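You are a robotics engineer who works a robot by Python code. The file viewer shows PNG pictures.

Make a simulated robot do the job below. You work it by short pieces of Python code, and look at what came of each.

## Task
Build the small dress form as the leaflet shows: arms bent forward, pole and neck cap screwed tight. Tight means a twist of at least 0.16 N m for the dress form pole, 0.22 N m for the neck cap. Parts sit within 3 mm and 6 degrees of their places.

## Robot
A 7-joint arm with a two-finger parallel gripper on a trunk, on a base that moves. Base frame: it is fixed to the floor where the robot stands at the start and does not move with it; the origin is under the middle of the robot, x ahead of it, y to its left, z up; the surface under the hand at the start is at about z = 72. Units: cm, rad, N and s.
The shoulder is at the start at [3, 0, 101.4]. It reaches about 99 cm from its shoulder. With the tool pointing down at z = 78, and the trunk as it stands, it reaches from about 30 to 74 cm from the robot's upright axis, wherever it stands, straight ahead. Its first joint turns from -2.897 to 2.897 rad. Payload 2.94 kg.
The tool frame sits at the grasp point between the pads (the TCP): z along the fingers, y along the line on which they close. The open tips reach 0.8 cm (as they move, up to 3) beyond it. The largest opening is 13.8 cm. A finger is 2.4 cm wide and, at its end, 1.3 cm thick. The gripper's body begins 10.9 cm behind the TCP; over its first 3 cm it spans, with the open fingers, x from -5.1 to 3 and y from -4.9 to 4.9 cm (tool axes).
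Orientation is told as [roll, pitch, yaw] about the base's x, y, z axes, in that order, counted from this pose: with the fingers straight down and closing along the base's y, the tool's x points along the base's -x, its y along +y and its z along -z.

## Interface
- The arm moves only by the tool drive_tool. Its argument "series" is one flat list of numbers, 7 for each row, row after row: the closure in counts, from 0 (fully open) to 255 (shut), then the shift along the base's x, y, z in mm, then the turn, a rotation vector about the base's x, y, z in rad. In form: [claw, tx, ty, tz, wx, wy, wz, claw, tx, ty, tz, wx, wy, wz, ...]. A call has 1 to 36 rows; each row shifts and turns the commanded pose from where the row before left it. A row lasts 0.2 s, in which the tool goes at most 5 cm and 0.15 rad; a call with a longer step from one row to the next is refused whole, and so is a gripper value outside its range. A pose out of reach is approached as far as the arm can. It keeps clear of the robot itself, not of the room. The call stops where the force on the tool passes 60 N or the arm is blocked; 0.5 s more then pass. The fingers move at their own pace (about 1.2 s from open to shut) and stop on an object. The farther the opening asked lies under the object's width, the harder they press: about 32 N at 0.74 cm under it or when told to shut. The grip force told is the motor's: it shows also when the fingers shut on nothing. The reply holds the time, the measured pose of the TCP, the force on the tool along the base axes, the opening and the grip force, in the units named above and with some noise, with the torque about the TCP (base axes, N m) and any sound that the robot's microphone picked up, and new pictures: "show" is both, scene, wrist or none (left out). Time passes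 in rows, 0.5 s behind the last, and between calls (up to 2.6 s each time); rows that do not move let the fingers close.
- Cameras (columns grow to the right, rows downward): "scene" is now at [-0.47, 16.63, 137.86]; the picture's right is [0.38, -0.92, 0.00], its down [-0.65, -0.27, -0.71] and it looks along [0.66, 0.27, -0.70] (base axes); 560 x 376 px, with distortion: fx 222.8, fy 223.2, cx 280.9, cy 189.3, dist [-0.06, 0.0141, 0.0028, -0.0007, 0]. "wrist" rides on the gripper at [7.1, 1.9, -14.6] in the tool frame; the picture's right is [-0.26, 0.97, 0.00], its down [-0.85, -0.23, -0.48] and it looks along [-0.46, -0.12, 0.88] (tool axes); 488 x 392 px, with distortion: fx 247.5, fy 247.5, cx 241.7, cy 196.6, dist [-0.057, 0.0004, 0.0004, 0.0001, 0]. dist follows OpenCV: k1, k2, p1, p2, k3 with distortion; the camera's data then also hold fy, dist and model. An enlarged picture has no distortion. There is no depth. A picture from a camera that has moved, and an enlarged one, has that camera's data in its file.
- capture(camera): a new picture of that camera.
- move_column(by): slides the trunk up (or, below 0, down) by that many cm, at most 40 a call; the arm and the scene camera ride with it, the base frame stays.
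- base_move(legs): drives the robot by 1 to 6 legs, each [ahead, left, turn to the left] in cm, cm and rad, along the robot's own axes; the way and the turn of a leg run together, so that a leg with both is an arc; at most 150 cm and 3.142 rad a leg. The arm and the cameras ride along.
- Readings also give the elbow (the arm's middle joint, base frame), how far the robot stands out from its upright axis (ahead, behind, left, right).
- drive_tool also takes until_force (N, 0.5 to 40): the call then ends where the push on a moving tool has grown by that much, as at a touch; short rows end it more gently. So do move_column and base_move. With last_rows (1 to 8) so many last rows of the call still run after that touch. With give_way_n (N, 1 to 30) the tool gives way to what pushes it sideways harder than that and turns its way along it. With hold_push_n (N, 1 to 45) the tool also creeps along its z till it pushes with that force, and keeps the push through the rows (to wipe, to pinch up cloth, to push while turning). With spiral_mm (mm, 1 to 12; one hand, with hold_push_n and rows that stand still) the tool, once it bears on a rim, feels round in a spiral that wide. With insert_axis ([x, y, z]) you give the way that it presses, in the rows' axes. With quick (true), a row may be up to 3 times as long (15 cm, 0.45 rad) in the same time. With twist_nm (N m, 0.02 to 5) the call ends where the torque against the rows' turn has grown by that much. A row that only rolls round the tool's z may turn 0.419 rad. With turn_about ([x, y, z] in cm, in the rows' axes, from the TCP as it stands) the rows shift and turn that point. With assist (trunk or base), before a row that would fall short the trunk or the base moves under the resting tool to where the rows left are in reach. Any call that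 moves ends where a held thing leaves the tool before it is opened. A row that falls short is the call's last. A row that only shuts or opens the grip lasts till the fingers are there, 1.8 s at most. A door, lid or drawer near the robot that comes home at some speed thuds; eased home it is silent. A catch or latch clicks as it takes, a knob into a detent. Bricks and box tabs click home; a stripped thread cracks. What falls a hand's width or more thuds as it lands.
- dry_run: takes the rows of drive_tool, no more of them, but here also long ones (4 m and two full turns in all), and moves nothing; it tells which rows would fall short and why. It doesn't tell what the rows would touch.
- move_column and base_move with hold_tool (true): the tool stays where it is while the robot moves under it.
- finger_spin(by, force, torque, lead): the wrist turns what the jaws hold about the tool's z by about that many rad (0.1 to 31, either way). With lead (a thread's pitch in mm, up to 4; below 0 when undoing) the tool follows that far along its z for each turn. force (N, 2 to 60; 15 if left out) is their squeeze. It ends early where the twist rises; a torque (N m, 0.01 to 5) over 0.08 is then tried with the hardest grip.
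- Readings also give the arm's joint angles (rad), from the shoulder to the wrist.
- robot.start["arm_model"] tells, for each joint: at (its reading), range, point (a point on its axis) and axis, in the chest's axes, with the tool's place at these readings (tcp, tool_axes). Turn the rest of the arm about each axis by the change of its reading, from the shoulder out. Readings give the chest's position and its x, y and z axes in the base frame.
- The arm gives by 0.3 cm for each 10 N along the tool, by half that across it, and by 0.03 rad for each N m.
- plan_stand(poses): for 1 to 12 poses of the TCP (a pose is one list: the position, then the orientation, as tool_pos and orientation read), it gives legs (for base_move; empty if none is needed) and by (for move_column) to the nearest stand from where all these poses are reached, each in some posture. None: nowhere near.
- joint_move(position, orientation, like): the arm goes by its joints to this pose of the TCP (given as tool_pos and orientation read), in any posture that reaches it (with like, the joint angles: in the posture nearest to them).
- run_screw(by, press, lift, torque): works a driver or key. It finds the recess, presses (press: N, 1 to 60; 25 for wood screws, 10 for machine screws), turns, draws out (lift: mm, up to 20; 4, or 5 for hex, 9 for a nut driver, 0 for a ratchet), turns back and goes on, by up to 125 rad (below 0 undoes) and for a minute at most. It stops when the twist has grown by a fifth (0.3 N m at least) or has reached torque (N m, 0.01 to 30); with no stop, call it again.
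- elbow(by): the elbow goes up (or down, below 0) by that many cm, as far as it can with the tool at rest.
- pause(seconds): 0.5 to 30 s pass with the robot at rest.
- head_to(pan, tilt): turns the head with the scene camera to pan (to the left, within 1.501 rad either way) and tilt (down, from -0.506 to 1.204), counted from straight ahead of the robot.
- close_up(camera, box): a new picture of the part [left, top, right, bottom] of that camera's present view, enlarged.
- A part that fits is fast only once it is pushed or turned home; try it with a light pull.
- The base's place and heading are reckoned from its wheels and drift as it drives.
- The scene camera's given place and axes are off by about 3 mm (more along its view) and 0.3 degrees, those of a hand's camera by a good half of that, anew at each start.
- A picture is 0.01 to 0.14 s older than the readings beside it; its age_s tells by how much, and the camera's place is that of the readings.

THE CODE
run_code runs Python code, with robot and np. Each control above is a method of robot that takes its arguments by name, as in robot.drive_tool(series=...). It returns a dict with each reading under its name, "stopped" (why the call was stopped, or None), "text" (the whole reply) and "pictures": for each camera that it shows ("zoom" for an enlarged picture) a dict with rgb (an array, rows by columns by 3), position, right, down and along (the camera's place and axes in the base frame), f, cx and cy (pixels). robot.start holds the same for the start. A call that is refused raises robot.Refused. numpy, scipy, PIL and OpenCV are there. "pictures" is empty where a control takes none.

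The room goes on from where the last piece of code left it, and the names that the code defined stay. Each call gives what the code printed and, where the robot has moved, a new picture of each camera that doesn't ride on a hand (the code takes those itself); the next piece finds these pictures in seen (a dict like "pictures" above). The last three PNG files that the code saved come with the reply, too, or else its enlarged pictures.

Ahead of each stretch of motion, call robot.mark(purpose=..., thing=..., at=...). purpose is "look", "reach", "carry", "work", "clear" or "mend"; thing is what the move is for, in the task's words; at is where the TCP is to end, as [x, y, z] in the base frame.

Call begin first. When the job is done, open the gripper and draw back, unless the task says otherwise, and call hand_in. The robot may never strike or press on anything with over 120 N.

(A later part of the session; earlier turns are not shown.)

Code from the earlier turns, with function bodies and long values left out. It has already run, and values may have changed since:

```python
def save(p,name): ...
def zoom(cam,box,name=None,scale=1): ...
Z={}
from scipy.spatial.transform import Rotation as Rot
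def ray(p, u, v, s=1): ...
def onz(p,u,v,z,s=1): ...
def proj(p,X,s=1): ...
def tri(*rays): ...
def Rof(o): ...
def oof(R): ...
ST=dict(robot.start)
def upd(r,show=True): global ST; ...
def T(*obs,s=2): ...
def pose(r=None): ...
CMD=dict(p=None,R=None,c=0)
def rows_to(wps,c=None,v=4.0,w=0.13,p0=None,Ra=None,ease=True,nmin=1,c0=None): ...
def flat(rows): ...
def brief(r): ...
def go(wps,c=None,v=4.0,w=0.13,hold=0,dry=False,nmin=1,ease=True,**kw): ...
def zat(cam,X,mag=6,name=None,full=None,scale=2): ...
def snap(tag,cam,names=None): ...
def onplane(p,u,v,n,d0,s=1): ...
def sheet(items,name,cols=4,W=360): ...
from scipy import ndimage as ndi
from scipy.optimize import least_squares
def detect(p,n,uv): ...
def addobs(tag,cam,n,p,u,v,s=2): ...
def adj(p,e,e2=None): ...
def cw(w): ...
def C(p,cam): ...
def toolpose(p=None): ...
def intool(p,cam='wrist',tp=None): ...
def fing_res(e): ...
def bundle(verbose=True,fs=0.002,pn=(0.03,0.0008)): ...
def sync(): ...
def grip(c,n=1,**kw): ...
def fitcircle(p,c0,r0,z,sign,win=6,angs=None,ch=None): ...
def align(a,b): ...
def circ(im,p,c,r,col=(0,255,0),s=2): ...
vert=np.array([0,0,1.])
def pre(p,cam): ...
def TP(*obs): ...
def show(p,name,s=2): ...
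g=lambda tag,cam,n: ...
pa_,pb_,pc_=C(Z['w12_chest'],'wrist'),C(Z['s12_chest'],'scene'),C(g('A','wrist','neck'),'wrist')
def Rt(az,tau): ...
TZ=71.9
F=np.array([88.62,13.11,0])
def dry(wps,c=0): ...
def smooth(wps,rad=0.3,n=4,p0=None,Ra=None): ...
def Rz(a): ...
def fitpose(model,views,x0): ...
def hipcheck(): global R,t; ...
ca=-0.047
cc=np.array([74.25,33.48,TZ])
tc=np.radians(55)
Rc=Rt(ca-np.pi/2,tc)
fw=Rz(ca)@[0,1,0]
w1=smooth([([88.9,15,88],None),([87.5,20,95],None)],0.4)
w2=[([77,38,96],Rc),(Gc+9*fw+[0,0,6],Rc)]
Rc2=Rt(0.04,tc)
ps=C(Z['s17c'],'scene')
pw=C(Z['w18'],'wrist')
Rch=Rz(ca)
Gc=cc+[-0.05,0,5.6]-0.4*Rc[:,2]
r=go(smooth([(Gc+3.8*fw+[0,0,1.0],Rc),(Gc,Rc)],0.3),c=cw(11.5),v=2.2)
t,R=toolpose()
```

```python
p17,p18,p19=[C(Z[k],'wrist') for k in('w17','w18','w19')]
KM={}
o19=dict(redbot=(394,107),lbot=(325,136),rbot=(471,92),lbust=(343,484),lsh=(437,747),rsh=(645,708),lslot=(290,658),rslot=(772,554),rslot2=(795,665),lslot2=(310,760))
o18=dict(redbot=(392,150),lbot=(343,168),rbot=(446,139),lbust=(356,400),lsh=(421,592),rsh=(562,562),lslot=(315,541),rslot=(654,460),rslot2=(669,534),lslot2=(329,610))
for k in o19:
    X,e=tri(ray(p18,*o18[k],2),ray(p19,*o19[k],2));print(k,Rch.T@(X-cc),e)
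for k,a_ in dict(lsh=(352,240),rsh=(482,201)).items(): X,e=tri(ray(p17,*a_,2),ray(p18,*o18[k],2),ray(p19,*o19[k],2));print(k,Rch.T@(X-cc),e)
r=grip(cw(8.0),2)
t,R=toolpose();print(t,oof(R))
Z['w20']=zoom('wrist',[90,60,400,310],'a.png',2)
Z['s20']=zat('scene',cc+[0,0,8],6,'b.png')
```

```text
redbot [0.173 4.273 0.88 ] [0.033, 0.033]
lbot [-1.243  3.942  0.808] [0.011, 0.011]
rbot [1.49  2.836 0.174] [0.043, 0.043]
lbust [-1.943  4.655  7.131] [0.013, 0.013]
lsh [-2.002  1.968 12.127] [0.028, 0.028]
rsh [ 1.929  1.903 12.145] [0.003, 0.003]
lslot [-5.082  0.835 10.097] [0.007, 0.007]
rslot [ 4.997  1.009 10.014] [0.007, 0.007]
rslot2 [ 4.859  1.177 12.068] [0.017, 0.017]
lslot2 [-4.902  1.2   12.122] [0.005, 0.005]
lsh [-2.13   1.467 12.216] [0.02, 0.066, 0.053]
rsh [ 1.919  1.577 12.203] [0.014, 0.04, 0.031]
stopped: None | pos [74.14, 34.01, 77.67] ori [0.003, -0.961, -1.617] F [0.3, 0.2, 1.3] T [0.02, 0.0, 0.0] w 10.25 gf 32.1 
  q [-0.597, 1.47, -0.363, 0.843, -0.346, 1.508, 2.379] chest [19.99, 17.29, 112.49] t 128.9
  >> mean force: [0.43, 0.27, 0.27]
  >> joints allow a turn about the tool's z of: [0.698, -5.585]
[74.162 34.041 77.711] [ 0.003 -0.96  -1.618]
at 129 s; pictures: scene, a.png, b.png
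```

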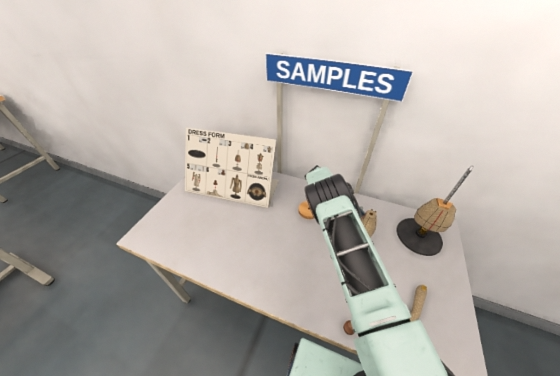

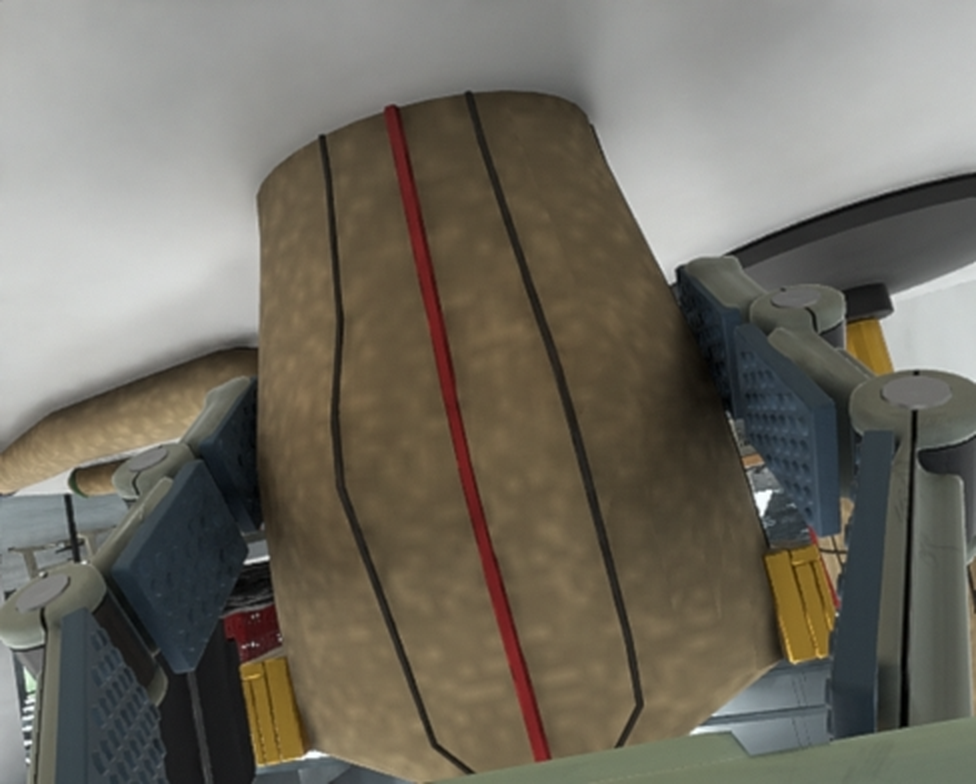

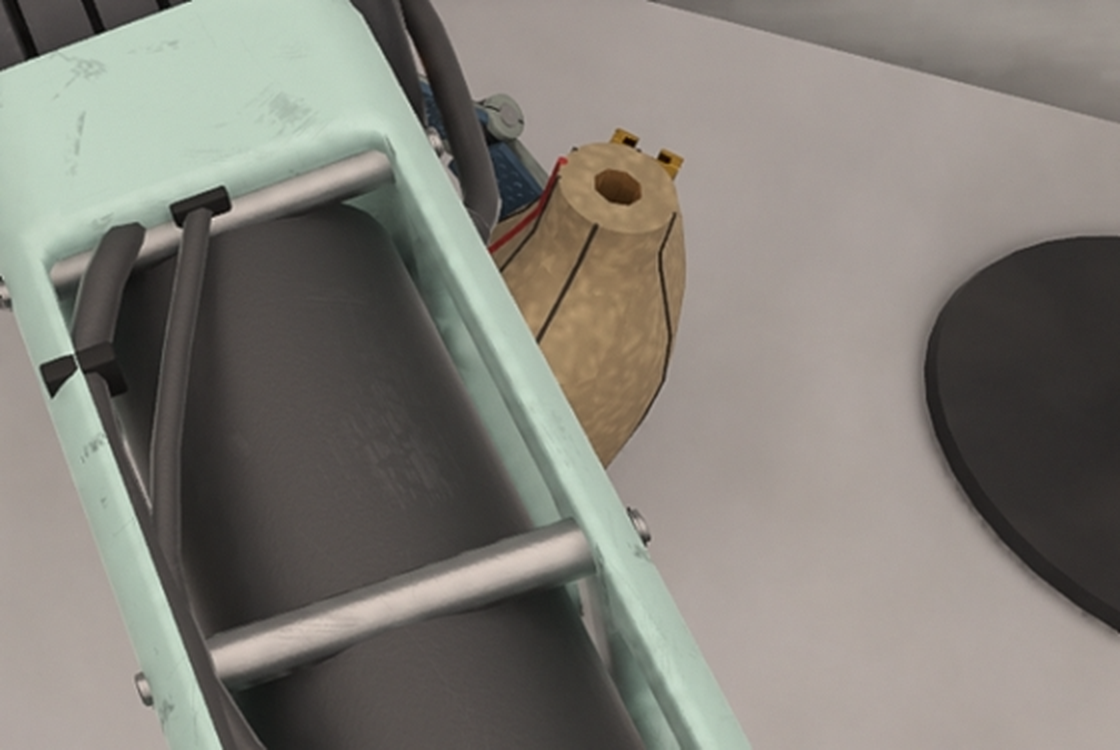

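```python
p20=C(Z['w20'],'wrist')
for k,uv,f_ in [('redbot',(391,108),2.94),('lbot',(322,136),2.75),('rbot',(468,93),2.75),('lsh',(433,745),1.55),('rsh',(641,706),1.55),('lslot',(286,656),1.07),('rslot',(765,552),1.07),('lslot2',(305,757),1.07),('rslot2',(788,662),1.07)]: print(k,Rch.T@(onplane(p20,*uv,fw,cc@fw+f_,2)-cc))
print('neck',onz(C(Z['s20'],'scene'),618,187,87.8,2),onz(C(Z['s19'],'scene'),618,185,87.8,2))
HM2=dict(k1=[-2.61,1.54,11.06],k2=[2.61,1.54,11.06],redtop=[0,-2.94,10.32],redbot=[0,-3.83,0.2],x1=[-2.29,-3.54,3.38],x2=[2.29,-3.54,3.38],b1=[-2.26,-3.5,0.22],b2=[2.26,-3.5,0.22],sidetop=[-4.05,0,10.35],sidetop2=[4.05,0,10.35])
ob=dict(k1=(541,161),k2=(742,234),redtop=(613,324),redbot=(450,537),x1=(413,440),x2=(581,509),b1=(371,495),b2=(533,562),sidetop=(471,193),sidetop2=(782,310))
ps=C(Z['s17h'],'scene')
f=lambda x:(proj(ps,np.array([Rz(x[2])@HM2[k]+[x[0],x[1],80.9] for k in ob]),2)-np.array(list(ob.values()))).ravel()
s=least_squares(f,[88.7,13.1,-1.54]);print(s.x,s.fun.round(1))
for uv,z in [((681,183),108.8),((646,229),107.4)]: print('pole',onz(C(Z['s18p'],'scene'),*uv,z,2))
print(onz(C(Z['s17'],'scene'),731,113,108.8,2))
```

```text
redbot [-0.081  2.94   0.058]
lbot [-1.587  2.75   0.089]
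rbot [1.43  2.75  0.104]
lsh [-2.186  1.55  12.227]
rsh [ 1.903  1.55  12.229]
lslot [-5.038  1.07  10.047]
rslot [4.911 1.07  9.974]
lslot2 [-5.025  1.07  12.119]
rslot2 [ 4.793  1.07  12.063]
neck [74.213 33.455 87.8  ] [74.279 33.488 87.8  ]
[88.957 12.914 -1.528] [ 0.4  0.5 -0.7  1.7 -0.4  0.  -0.7 -0.   1.8 -0.6  1.6 -1.   0.5  0.2 -1.   0.2 -0.8 -0.6 -0.5 -0. ]
pole [ 88.84   13.137 108.8  ]
pole [ 88.968  13.065 107.4  ]
[ 88.763  13.111 108.8  ]
at 129 s; pictures: none, as the robot has not moved
```

```python
cc2=cc+Rch@[-0.085,0,-0.03]
ic_p=R.T@(cc2-t);ic_R=R.T@Rch
F=np.array([88.7,13.13,0]);cy=-1.53+np.pi
Rc2=Rz(cy)@ic_R.T;tp=F+[0,0,110.8]-Rc2@ic_p;print(tp,oof(Rc2))
sync()
wp=smooth([(t+[0,0,14],None),([79,24,117],Rz(1.0)@ic_R.T),(tp+[-2.5,1,1.5],Rc2),(tp,Rc2)],0.45)
rows,_,_=rows_to(wp,v=4.5);d=robot.dry_run(series=flat(rows))['text'];print(len(rows),d)
if 'every row' in d:
    robot.mark(purpose='carry',thing='chest',at=list(tp))
    r=go(wp,v=4.5,hold=3)
def chestcheck():
    global t,R
    t,R=toolpose();print(t,oof(R),t+R@ic_p,(R@ic_R)[:,2],Rot.from_matrix(R@ic_R).as_euler('xyz'))
    Z['w21']=zoom('wrist',[90,0,400,250],'a.png',2)
    Z['s21']=zat('scene',t+R@ic_p+[0,0,5],4,'b.png')
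chestcheck()
```

```text
[ 88.146  13.078 116.641] [ 0.003 -0.96   0.04 ]
18 every row is in reach
stopped: None | pos [88.18, 12.56, 116.53] ori [-0.002, -0.962, 0.045] F [-0.5, 0.3, -2.7] T [0.02, 0.0, 0.02] w 10.25 gf 32.4 
  q [0.799, 0.262, 0.55, 1.871, 0.204, 0.098, -0.386] chest [20.0, 17.29, 112.53] t 134.1
  >> mean force: [0.38, -0.25, -1.64]
  >> joints allow a turn about the tool's z of: [4.363, -4.014]
[ 88.287  12.726 116.461] [-0.002 -0.96   0.043] [ 88.84   12.759 110.619] [0.    0.003 1.   ] [0.    0.003 1.61 ]
at 134 s; pictures: scene, a.png, b.png
```

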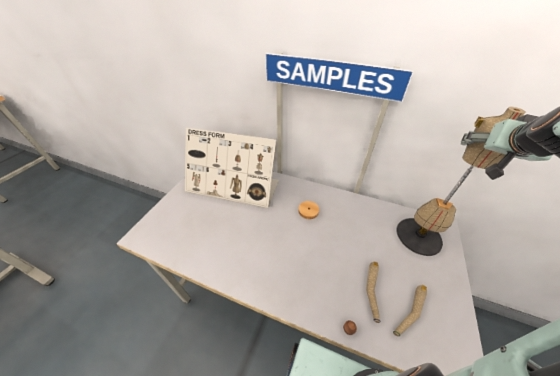

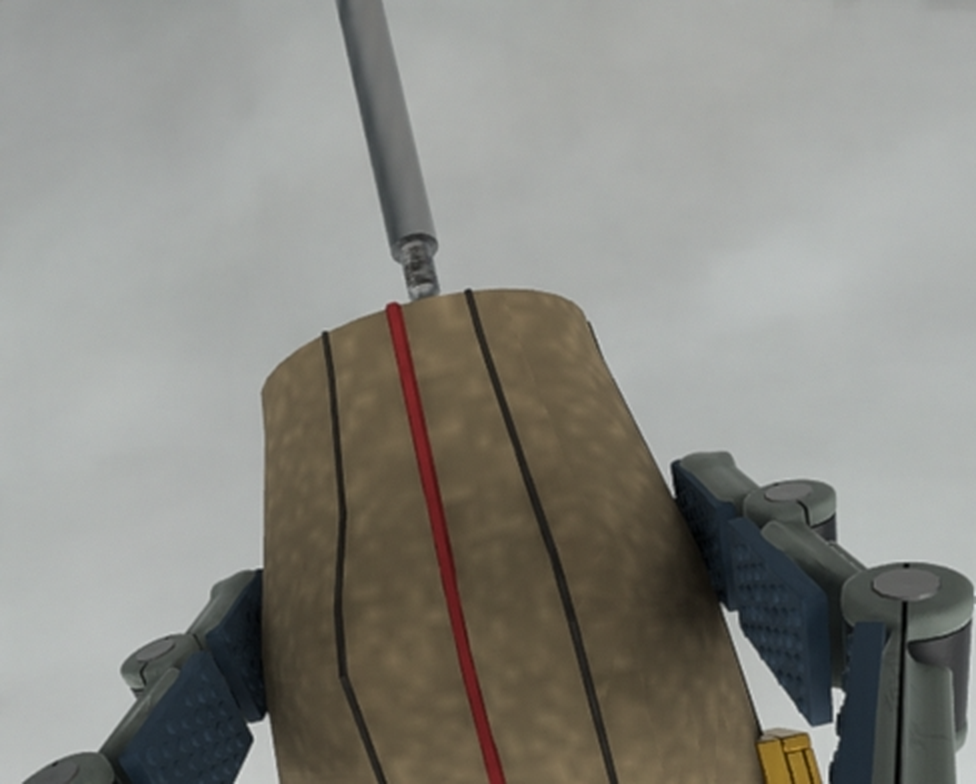

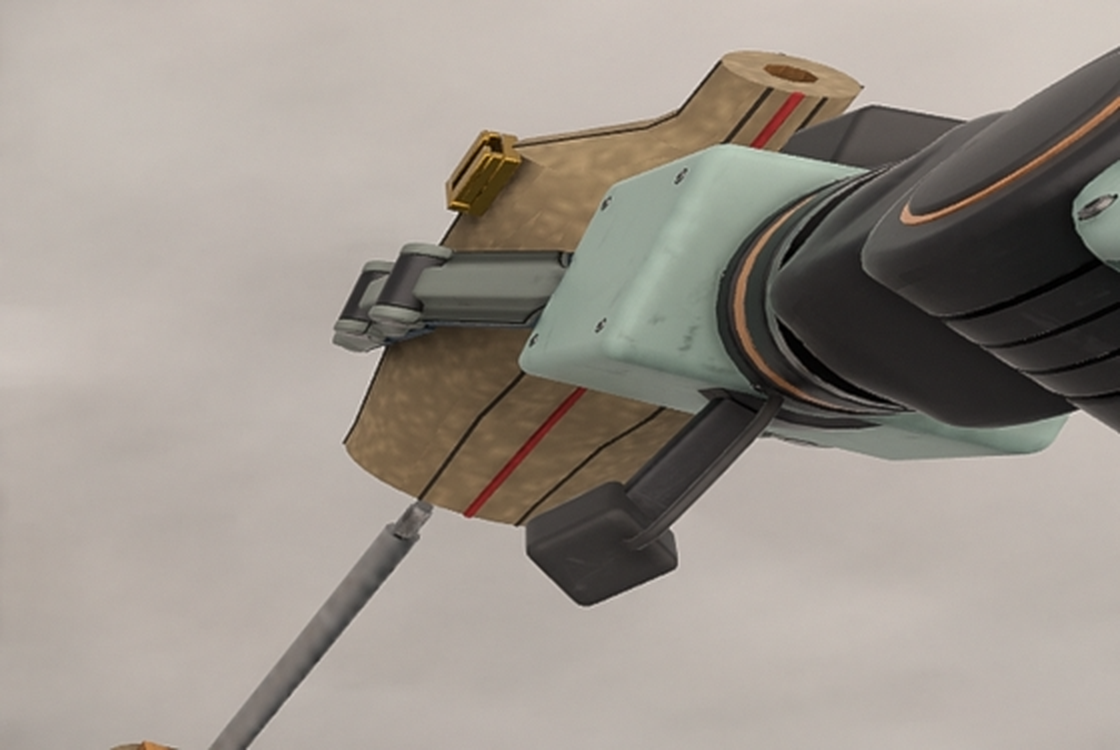

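```python
pw,ps=C(Z['w21'],'wrist'),C(Z['s21'],'scene');cb_=t+R@ic_p;Rn=R@ic_R
q0=intool(Z['w20']);q1=intool(Z['w21'])
for uv in [(391,108),(468,93),(765,552)]:
    o,d=ray(q0,*uv,2);print('expected',proj(q1,o+10*d,2))
print('pole sh wrist',onplane(pw,414.5,249,[1,0,0],88.75,2),onz(pw,414.5,249,107.45,2),'low',onplane(pw,360,2,[1,0,0],88.75,2))
print('pole sh scene',onplane(ps,403,531,[1,0,0],88.75,2))
for k,m,uw,us in [('redbot',[0,2.94,0.1],(393,307),(469,513)),('lbot',[-1.51,2.75,0.12],(325,334),(517,524)),('rbot',[1.51,2.75,0.12],(468,291),(419,499)),('side',[4.08,0,0.12],(589,323),(345,443)),('neck',[0,0,15.9],None,(791,73)),('redtop',[0,1.7,15.9],None,(798,95))]:
    X=cb_+Rn@m;o,d=ray(ps,*us,2);Y=o+d*((X-o)@d);s_=f'{k} scene {Y-X}'
    if uw: o,d=ray(pw,*uw,2);s_+=f' wrist {o+d*((X-o)@d)-X}'
    print(s_)
print(cb_)
Z['w21p']=zat('wrist',[88.75,13.1,106],6,'a.png')
```

```text
expected [392.787 306.407]
expected [468.067 291.736]
expected [758.377 740.48 ]
pole sh wrist [ 88.75   13.157 107.658] [ 89.048  13.14  107.45 ] low [ 88.75  13.18 100.69]
pole sh scene [ 88.75   13.154 107.583]
redbot scene [-0.017 -0.014 -0.024] wrist [0.002 0.007 0.001]
lbot scene [-0.04  -0.027 -0.058] wrist [0.001 0.002 0.001]
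rbot scene [-0.052  0.032 -0.112] wrist [-0.001  0.009 -0.001]
side scene [-0.088 -0.111 -0.117] wrist [-0.008 -0.101 -0.048]
neck scene [ 0.007 -0.035  0.057]
redtop scene [-0.002 -0.012  0.006]
[ 88.84   12.759 110.619]
at 134 s; pictures: a.png
```

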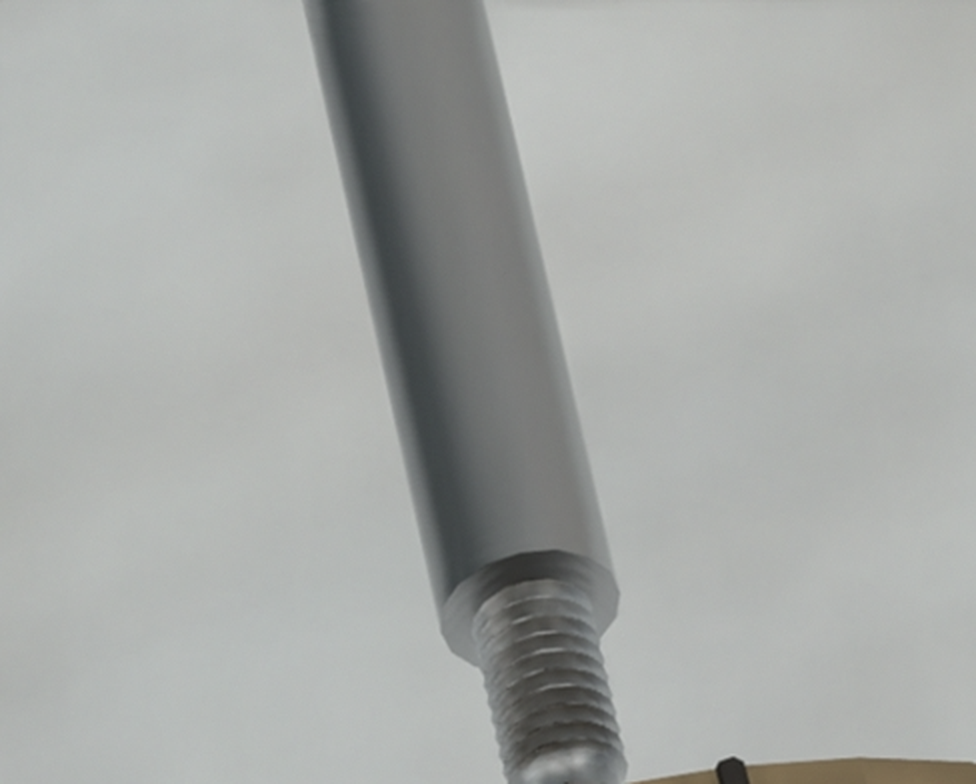

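```python
pp=C(Z['w21p'],'wrist')
def poledia(p,xy,zs):
    g_=ndi.gaussian_filter(p['rgb'].astype(float).mean(2),0.6);o=p['position'];l=np.cross(vert,np.r_[xy,0]-o);l/=np.linalg.norm(l);out=[]
    for z in zs:
        ts=np.arange(-1.1,1.1,0.004);uv=proj(p,np.r_[xy,z]+ts[:,None]*l)
        if uv.min()<0 or uv[:,1].max()>g_.shape[0]-1: continue
        v=ndi.map_coordinates(g_,[uv[:,1],uv[:,0]],order=3,prefilter=False);dv=np.abs(np.gradient(v));h=len(ts)//2
        a,b=ts[np.argmax(dv[:h-60])],ts[h+60+np.argmax(dv[h+60:])];out.append([b-a,(a+b)/2])
    return np.median(out,0),l
print(poledia(pp,[88.8,13.16],np.arange(103,107,0.2)))
sync();p0=CMD['p'].copy()
r=go([(p0+[-0.05,0.37,-1.1],None)],v=0.6)
chestcheck()
Z['w21p']=zat('wrist',[88.75,13.1,106],6);print(poledia(C(Z['w21p'],'wrist'),[88.8,13.16],np.arange(103,107,0.2)))
```

```text
(array([ 1.176, -0.012]), array([ 0.057,  0.998, -0.   ]))
stopped: None | pos [88.19, 13.21, 115.51] ori [-0.002, -0.962, 0.045] F [-0.3, 0.2, -0.4] T [-0.02, 0.04, -0.02] w 10.25 gf 32.1 
  q [0.773, 0.269, 0.532, 1.89, 0.199, 0.068, -0.375] chest [20.0, 17.29, 112.53] t 135.4
  >> joints allow a turn about the tool's z of: [4.363, -4.014]
[ 88.205  13.278 115.561] [-0.002 -0.958  0.044] [ 88.746  13.315 109.718] [0.002 0.003 1.   ] [0.002 0.003 1.612]
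(array([1.184, 0.038]), array([ 0.089,  0.996, -0.   ]))
at 135 s; pictures: scene, a.png, b.png
```

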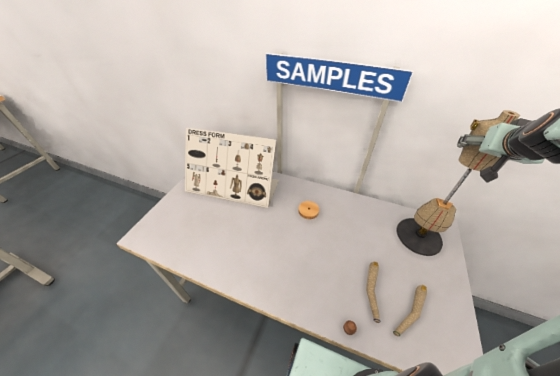

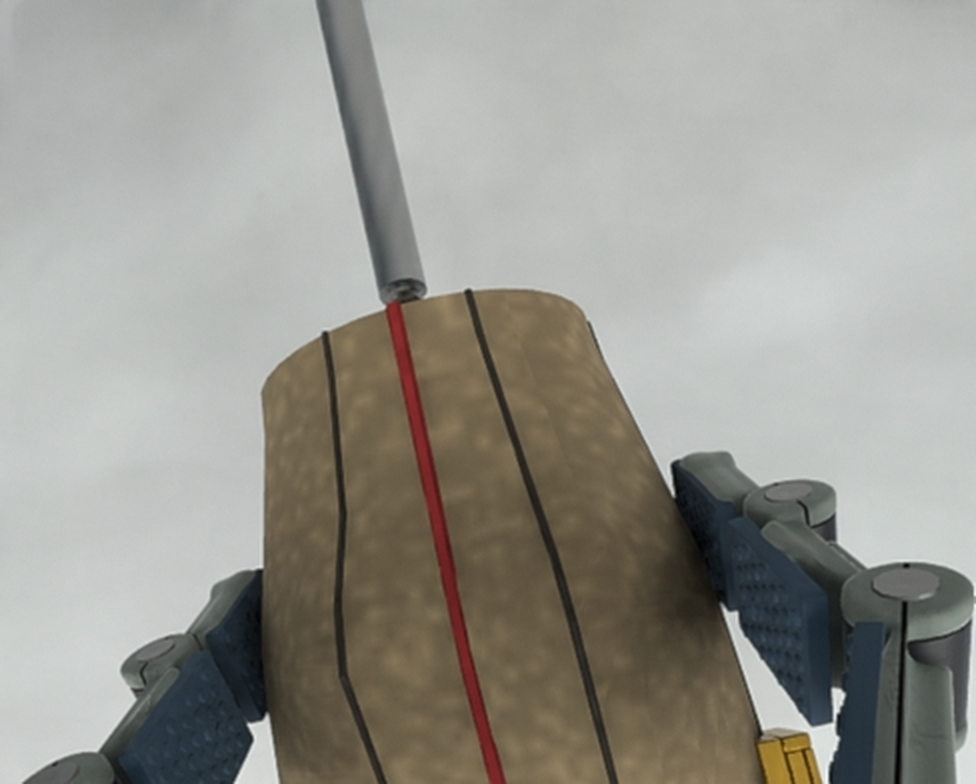

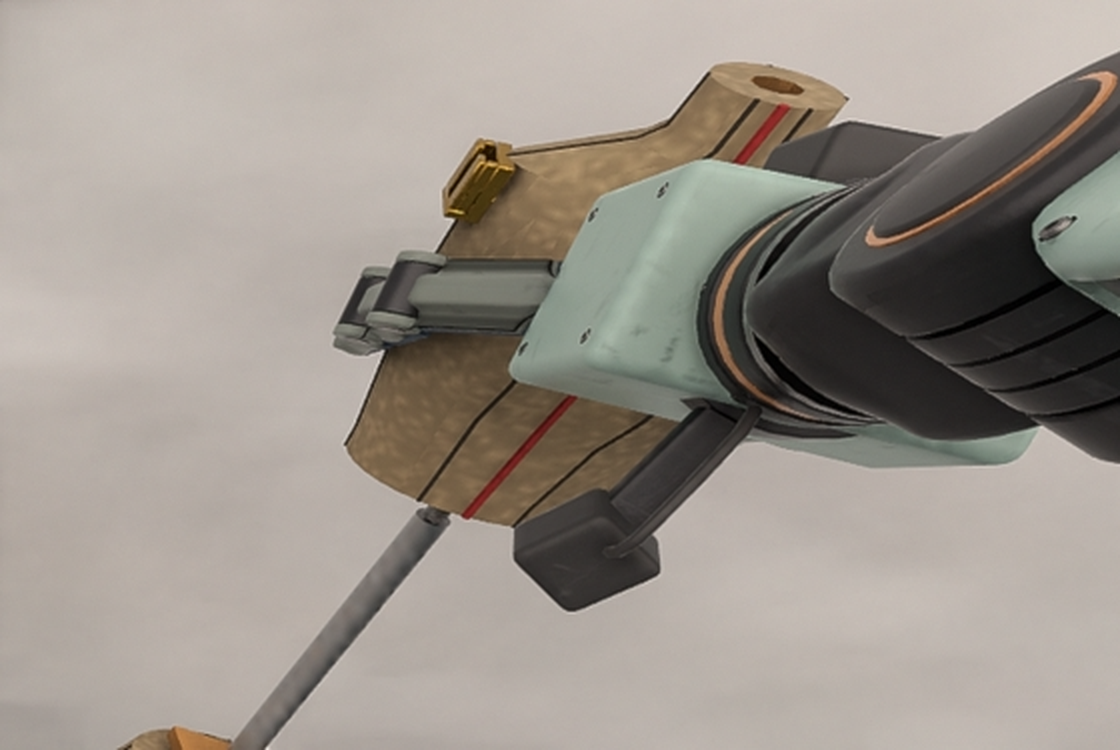

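```python
sync();p0=CMD['p'].copy()
robot.mark(purpose='carry',thing='chest',at=[p0[0],p0[1],97.1])
r=go([(p0+[0.06,-0.05,-0.6],None),(p0+[0.06,-0.05,-6],None)],v=0.3,ease=False,until_force=4)
chestcheck()
Z['w21p']=zat('wrist',[88.75,13.1,t[2]-10],6);print(poledia(C(Z['w21p'],'wrist'),[88.8,13.16],np.arange(t[2]-12,t[2]-8,0.2)))
```

```text
stopped: None | pos [88.25, 12.99, 109.58] ori [-0.002, -0.962, 0.045] F [0.8, 0.1, -0.7] T [-0.01, 0.02, 0.0] w 10.25 gf 32.2 
  q [0.777, 0.368, 0.548, 1.963, 0.169, -0.093, -0.393] chest [19.99, 17.29, 112.53] t 140.1
  >> joints allow a turn about the tool's z of: [5.585, -4.189]
[ 88.23   13.197 109.523] [-0.001 -0.961  0.042] [ 88.787  13.237 103.682] [-0.001  0.002  1.   ] [-0.001  0.002  1.611]
(array([ 1.184, -0.03 ]), array([ 0.085,  0.996, -0.   ]))
at 140 s; pictures: scene, a.png, b.png
```

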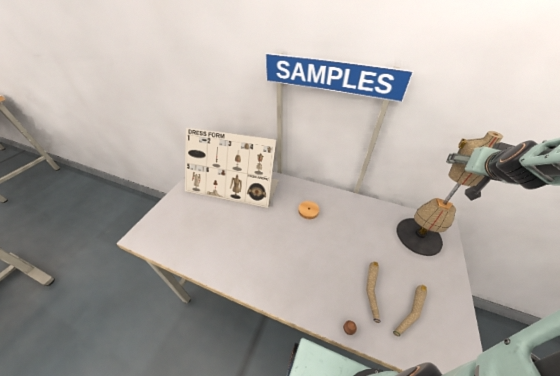

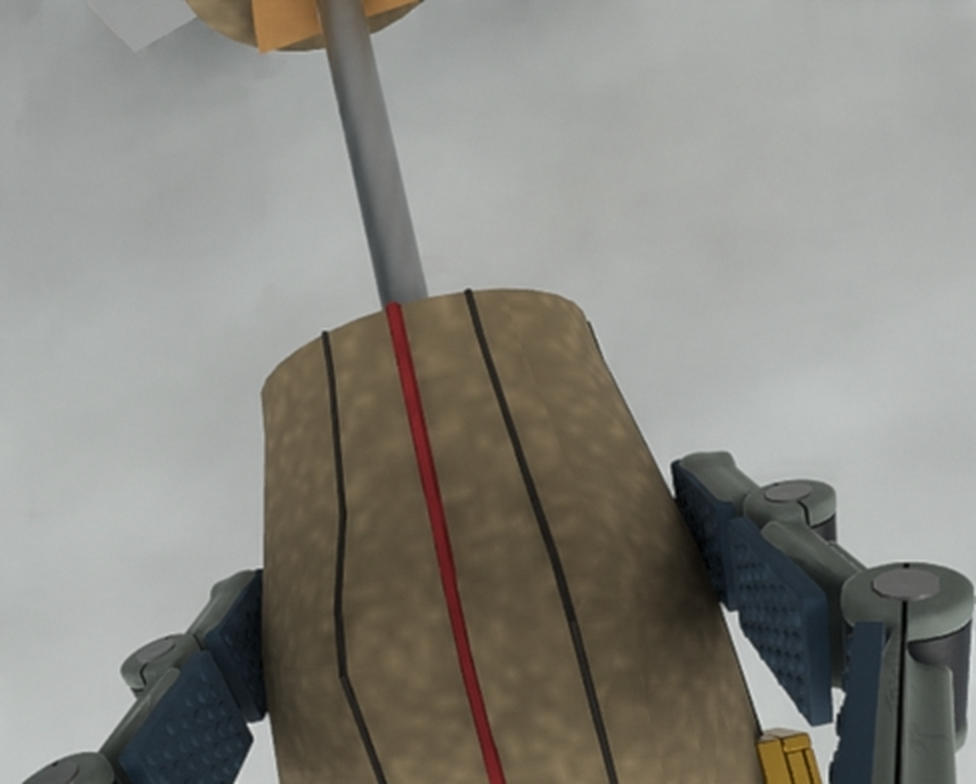

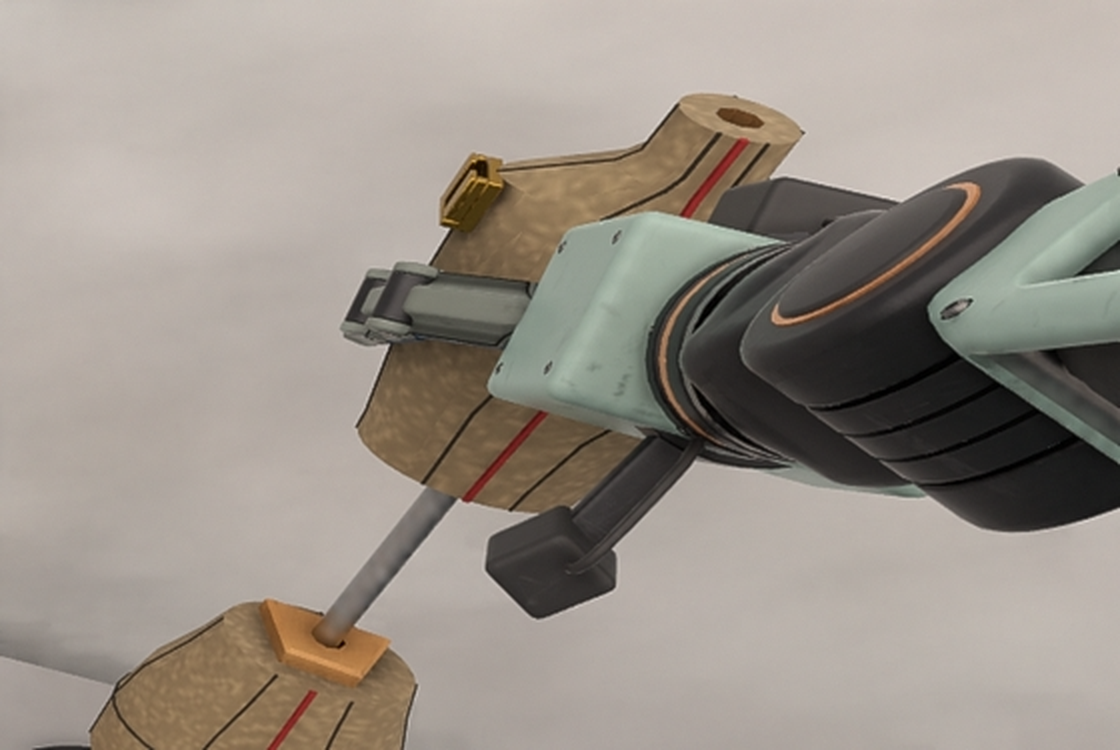

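```python
sync();p0=CMD['p'].copy()
r=go([(p0+[0,-0.08,-2],None),(p0+[0,-0.12,-10.4],None)],v=1.0,ease=False,until_force=5)
chestcheck()
```

```text
stopped: None | pos [88.28, 13.03, 99.04] ori [-0.003, -0.961, 0.047] F [-0.1, 0.1, -2.5] T [0.0, -0.05, 0.01] w 10.25 gf 31.6 
  q [0.747, 0.592, 0.52, 2.025, 0.096, -0.358, -0.414] chest [20.0, 17.29, 112.53] t 144.7
  >> joints allow a turn about the tool's z of: [5.411, -5.236]
[88.418 13.182 99.061] [-0.005 -0.963  0.047] [88.988 13.21  93.221] [-0.003  0.004  1.   ] [-0.003  0.004  1.612]
at 145 s; pictures: scene, a.png, b.png
```

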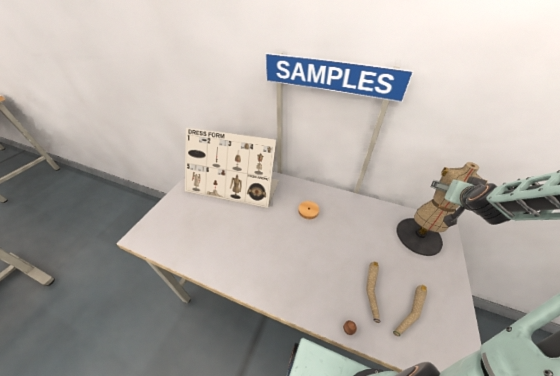

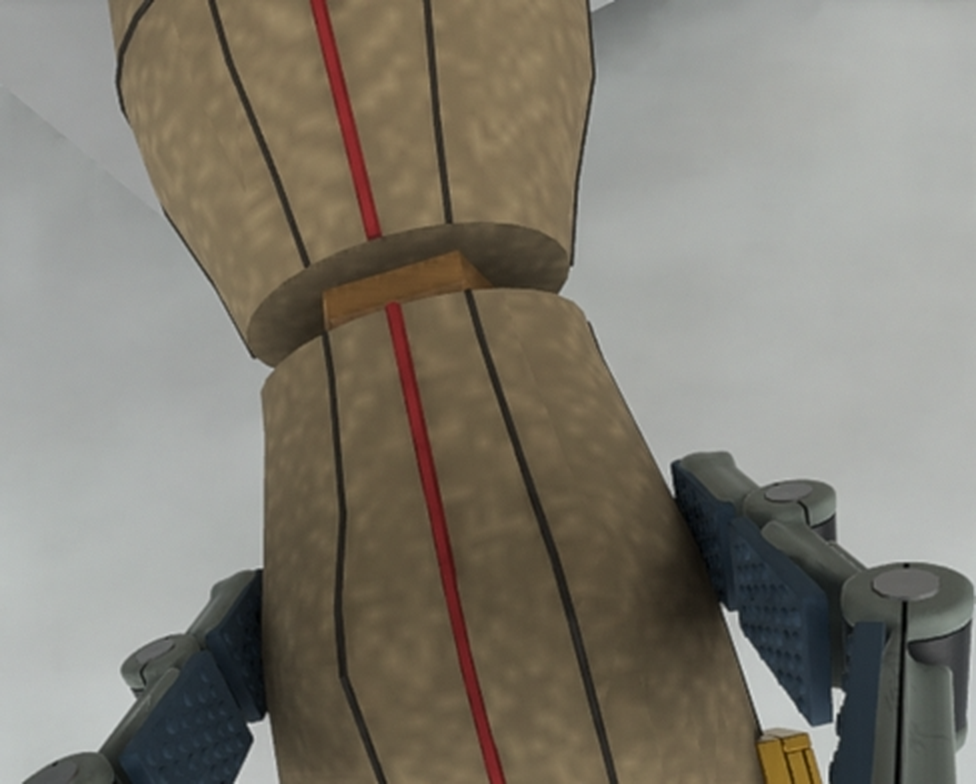

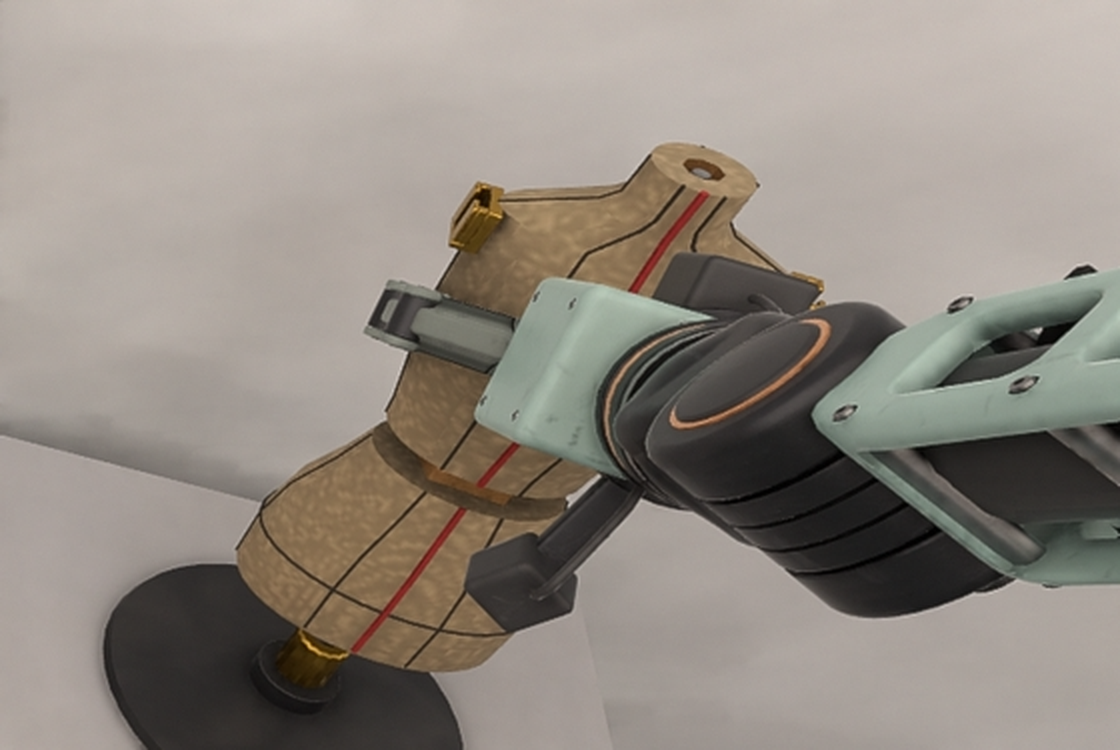

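```python
pw=C(Z['w21'],'wrist');cb_=t+R@ic_p;Rn=R@ic_R
ob=[([0,2.94,-0.03],(375,239)),([-1.51,2.75,-0.03],(306,266)),([1.51,2.75,-0.03],(449,222)),([-4.05,0,-0.03],(253,356)),([4.05,0,-0.03],(572,265))]
f=lambda x:np.concatenate([proj(pw,cb_+Rn@(Rz(x[3])@m+x[:3]),2)-uv for m,uv in ob])
s=least_squares(f,[0,0,-2,0]);print(s.x,s.fun.round(1));dxy=Rn@[s.x[0],0,0];print(dxy)
sync();p0=CMD['p'].copy()
sh=np.array([-0.08,np.clip(dxy[1],-0.15,0.15),0])
robot.mark(purpose='work',thing='chest',at=list(p0+sh+[0,0,-2]))
r=go([(p0+sh+[0,0,-0.5],None),(p0+sh+[0,0,-2.8],None)],v=0.25,ease=False,until_force=8)
chestcheck()
```

```text
[-0.104 -0.085 -1.478 -0.012] [-0.4 -1.1  2.  -1.3 -1.2  0.1 -0.3  2.4 -0.1  0.4]
[ 0.004 -0.104  0.   ]
stopped: stopped in row 10: the force on the tool changed by as much as was asked; the commanded pose now lies on the row's line, as far along as the tool got | pos [88.16, 13.01, 97.52] ori [-0.002, -0.961, 0.044] F [1.0, -0.9, 0.2] T [0.07, -0.05, -0.02] w 10.25 gf 31.9 
  q [0.744, 0.627, 0.513, 2.028, 0.082, -0.393, -0.412] chest [19.98, 17.29, 112.53] t 147.2
  >> joints allow a turn about the tool's z of: [5.411, -5.236]
  >> stopped in row 10: the force on the tool changed by as much as was asked; the commanded pose now lies on the row's line, as far along as the tool got
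[88.3   13.089 97.488] [ 0.    -0.961  0.041] [88.859 13.131 91.647] [-0.001  0.002  1.   ] [-0.001  0.002  1.61 ]
at 147 s; pictures: scene, a.png, b.png
```

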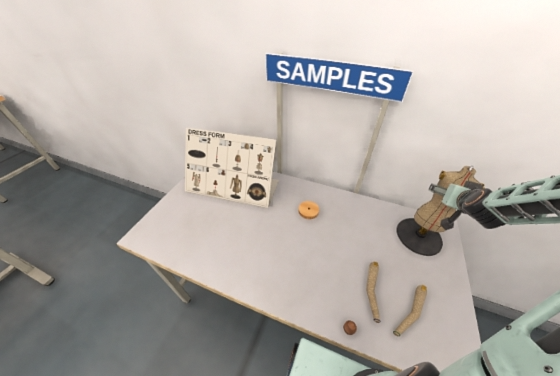

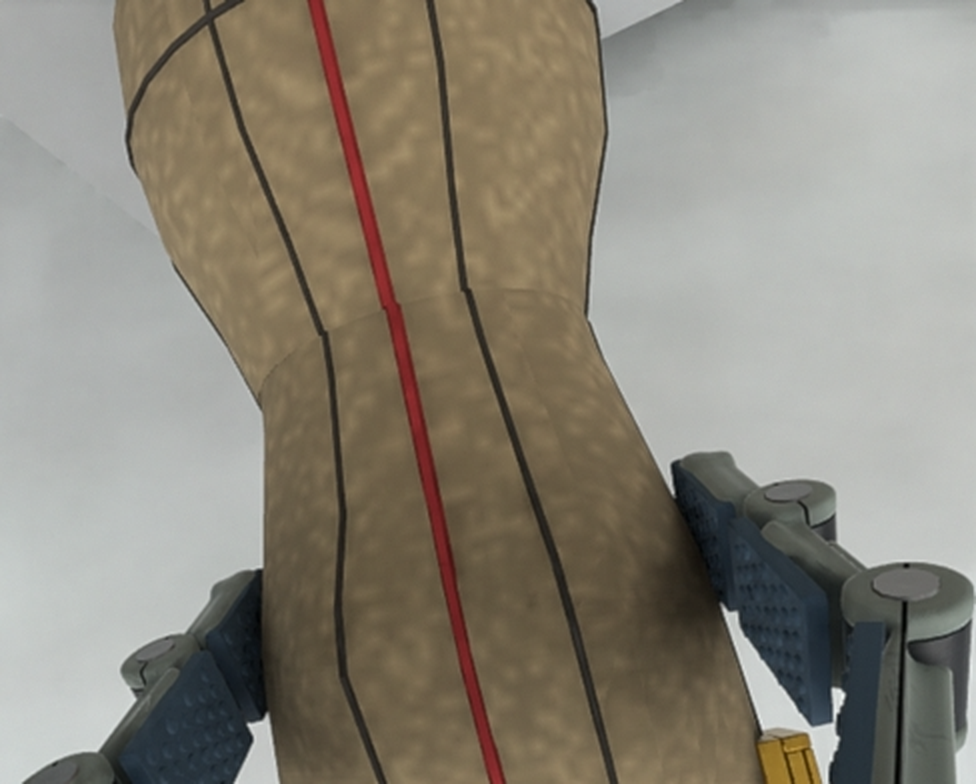

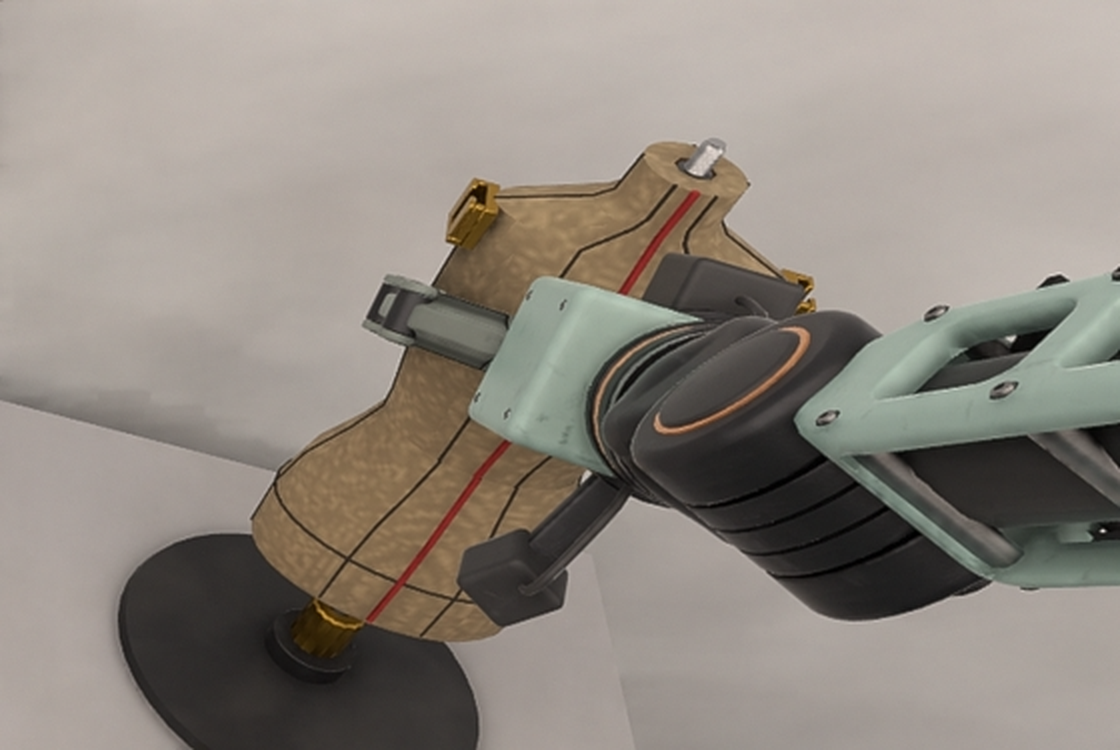

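```python
pDg,pDb,pCb,pW=C(g('D','wrist','gtab'),'wrist'),C(g('D','wrist','btab'),'wrist'),C(g('C','wrist','btab'),'wrist'),pre(Z['w_arms'],'wrist')
GT=[tri(ray(pDg,*a_,3),ray(pW,*b_,2)) for a_,b_ in [((623,540),(214,719)),((628,695),(256,712)),((782,488),(201,684)),((786,644),(244,678))]]
BT=[tri(ray(pDb,*a_,3),ray(pCb,*b_,3)) for a_,b_ in [((628,569),(664,695)),((663,678),(785,672)),((764,500),(567,517)),((799,613),(690,492))]]
for TT in (GT,BT):
    for x in TT: print(x)
    Q=np.array([x[0] for x in TT]);u=(Q[0]+Q[1]-Q[2]-Q[3])/2;w_=(Q[1]+Q[3]-Q[0]-Q[2])/2;print('up',u,np.linalg.norm(u),'wide',w_,np.linalg.norm(w_))
for uv in [(675,408),(690,770),(565,480),(580,775),(530,560),(535,720),(1463,160),(1463,462)]: print('g',uv,onz(pDg,*uv,73.2,3))
for uv in [(630,398),(750,657),(1400,45),(1463,270),(555,612)]: print('b',uv,onz(pDb,*uv,73.2,3))
for uv in [(385,0),(722,0),(583,490),(955,530),(845,742)]: print('bC',uv,onz(pCb,*uv,73.2,3))
print('blue top',tri(ray(pDb,555,612,3),ray(pCb,845,742,3)))
Z['s22']=zat('scene',[57,17,73],4,'a.png')
AM=robot.start['arm_model'];Q0=np.array(AM['at']);QR=np.array(AM['range']);AP=np.array(AM['point']);AX=np.array(AM['axis'])
def fk(q,ch=None):
    cp,cR=ch or (np.array(ST['chest position']),np.array(ST['chest axes']).T)
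    Rm=np.eye(3);tm=np.zeros(3);pts=[];axs=[]
    for i in range(7):
        pts.append(cp+cR@(Rm@AP[i]+tm));axs.append(cR@Rm@AX[i])
        Ri=Rot.from_rotvec(AX[i]/np.linalg.norm(AX[i])*(q[i]-Q0[i])).as_matrix()
        tm=Rm@(AP[i]-Ri@AP[i])+tm;Rm=Rm@Ri
    return cp+cR@(Rm@AM['tcp']+tm),cR@Rm@np.array(AM['tool_axes']).T,np.array(pts),np.array(axs)
x=fk(ST['joint angles']);print(x[0],oof(x[1]),x[2][3],ST['elbow'])
```

```text
(array([66.14 ,  7.908, 74.879]), [0.011, 0.011])
(array([66.225,  9.292, 74.845]), [0.012, 0.012])
(array([64.561,  8.015, 74.872]), [0.011, 0.011])
(array([64.653,  9.407, 74.88 ]), [0.02, 0.02])
up [ 1.575 -0.111 -0.014] 1.5794004850519838 wide [ 0.089  1.388 -0.013] 1.390804044723971
(array([65.892, 24.504, 74.841]), [0.069, 0.069])
(array([65.647, 25.87 , 74.892]), [0.071, 0.071])
(array([64.411, 24.191, 74.937]), [0.085, 0.085])
(array([64.165, 25.577, 75.013]), [0.09, 0.09])
up [ 1.481  0.303 -0.109] 1.5155193616676819 wide [-0.245  1.376  0.063] 1.3989258192340583
g (675, 408) [64.78  6.97 73.2 ]
g (690, 770) [64.965 10.318 73.2  ]
g (565, 480) [65.944  7.223 73.2  ]
g (580, 775) [66.103  9.97  73.2  ]
g (530, 560) [66.38   7.814 73.2  ]
g (535, 720) [66.505  9.294 73.2  ]
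g (1463, 160) [56.929  7.51  73.2  ]
g (1463, 462) [56.965 10.19  73.2  ]
b (630, 398) [65.053 23.168 73.2  ]
b (750, 657) [63.989 26.656 73.2  ]
b (1400, 45) [56.688 22.125 73.2  ]
b (1463, 270) [56.038 24.85  73.2  ]
b (555, 612) [66.106 25.36  73.2  ]
bC (385, 0) [59.914 22.693 73.2  ]
bC (722, 0) [59.786 26.056 73.2  ]
bC (583, 490) [63.916 23.067 73.2  ]
bC (955, 530) [64.118 26.859 73.2  ]
bC (845, 742) [66.081 25.009 73.2  ]
blue top (array([66.156, 25.241, 73.478]), [0.064, 0.064])
[88.166 12.941 97.541] [-0.001 -0.962  0.041] [ 43.778   6.802 139.935] [43.95, 6.86, 140.22]
at 147 s; pictures: a.png
```

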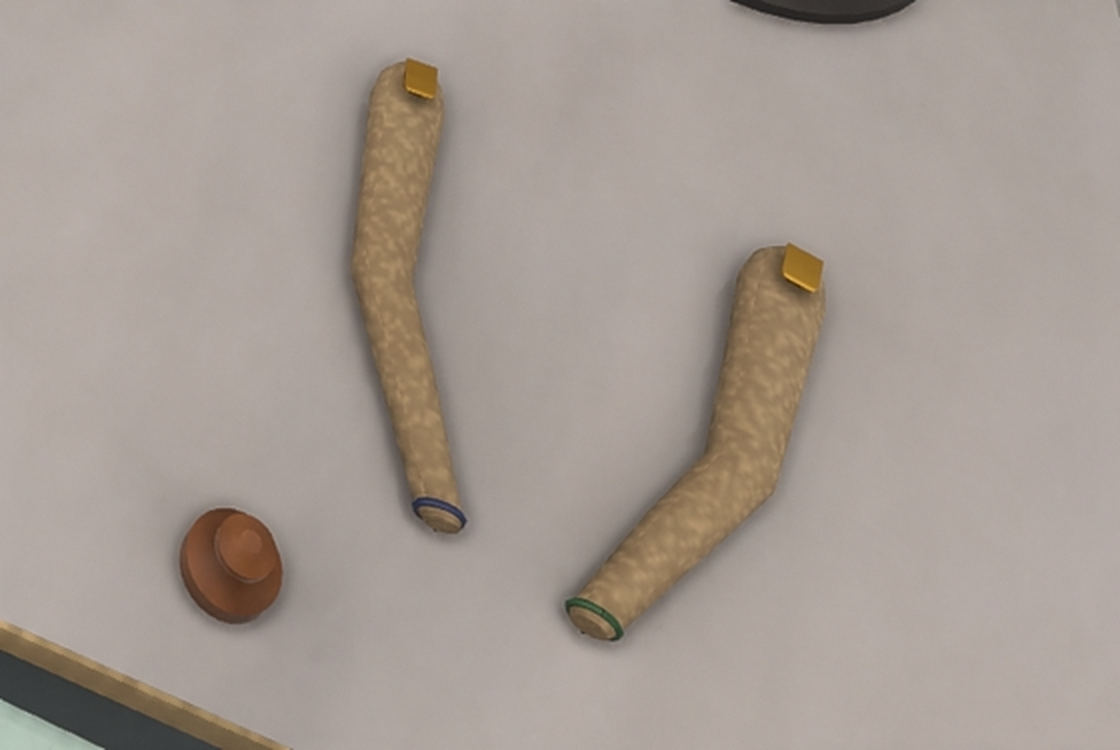

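```python
for a_,b_ in [((596,311),(690,226)),((530,317),(675,272)),((400,311),(689,367)),((340,314),(683,417))]:
    X,e=tri(ray(pa_,*a_,2),ray(pb_,*b_,2));print('back',Rch.T@(X-cc),e)
for uv in [(645,88),(600,107),(575,130),(385,490),(390,550),(708,115)]: print('ring',Rch.T@(onz(pa_,*uv,83.97,2)-cc))
for uv in [(543,434),(580,428),(477,398)]: print('ring s',Rch.T@(onz(pb_,*uv,83.97,2)-cc))
al=np.radians(35);ba=0.16
bdir=np.array([np.cos(ba),np.sin(ba),0])
Rg=Rt(np.pi+ba,np.pi/2-al);tipc=np.array([65.77,25.17,73.1])-2.3*bdir;Gb=tipc-2.85*Rg[:,2];print(Gb)
# tab frame: x up along the tab, z = face normal (inward)
def frame(up,nrm):
    up=np.array(up,float)/np.linalg.norm(up);nrm=np.array(nrm,float);nrm=nrm-up*(up@nrm);nrm/=np.linalg.norm(nrm);return np.stack([up,np.cross(nrm,up),nrm],1)
Tb=frame([np.cos(0.19),np.sin(0.19),-0.03],[0,0,1]);tb_p=Rg.T@(np.array([65.77,25.19,74.87])-Gb);tb_R=Rg.T@Tb
FC=np.array([88.83,13.1,91.6]);cy=1.61
outb=-np.array([np.cos(cy),np.sin(cy),0]);Sb=FC+5.4*outb+[0,0,12.05]
Ri=frame([0,0,1],-outb)@tb_R.T;Pi=Sb-Ri@tb_p;print(Pi,oof(Ri))
sync()
way=[(CMD['p']+[-9,-0.4,1],None),([68,18,98],Rt(1.1,0.3)),([62,23,92],Rt(2.3,0.3)),(Gb+[-2,0,6],Rt(np.pi+ba,0.85)),(Gb,Rg),(Gb+[-2,0,8],Rg),([68,18,100],Rt(2.7,0.2)),([78,7,107],Rt(1.9,-0.5)),(Pi+[0,0,3],Ri),(Pi,Ri)]
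for n in (4,5,len(way)): dry(way[:n])
```

```text
back [-0.009 -1.73  15.921] [0.047, 0.047]
back [-0.014 -1.882 14.056] [0.053, 0.053]
back [-0.044 -3.14  10.93 ] [0.06, 0.06]
back [-0.03  -3.555  8.917] [0.058, 0.058]
ring [-4.869 -0.863 12.07 ]
ring [-4.312 -1.602 12.07 ]
ring [-3.811 -1.874 12.07 ]
ring [ 3.652 -1.841 12.07 ]
ring [ 4.818 -0.931 12.07 ]
ring [-4.857  0.8   12.07 ]
ring s [-4.854 -0.965 12.07 ]
ring s [-4.166 -1.636 12.07 ]
ring s [-4.857  0.736 12.07 ]
[65.804 25.176 74.735]
[ 89.026   7.569 103.685] [-0.037  0.641  1.589]
every row is in reach
every row is in reach
every row is in reach
at 147 s; pictures: scene
```

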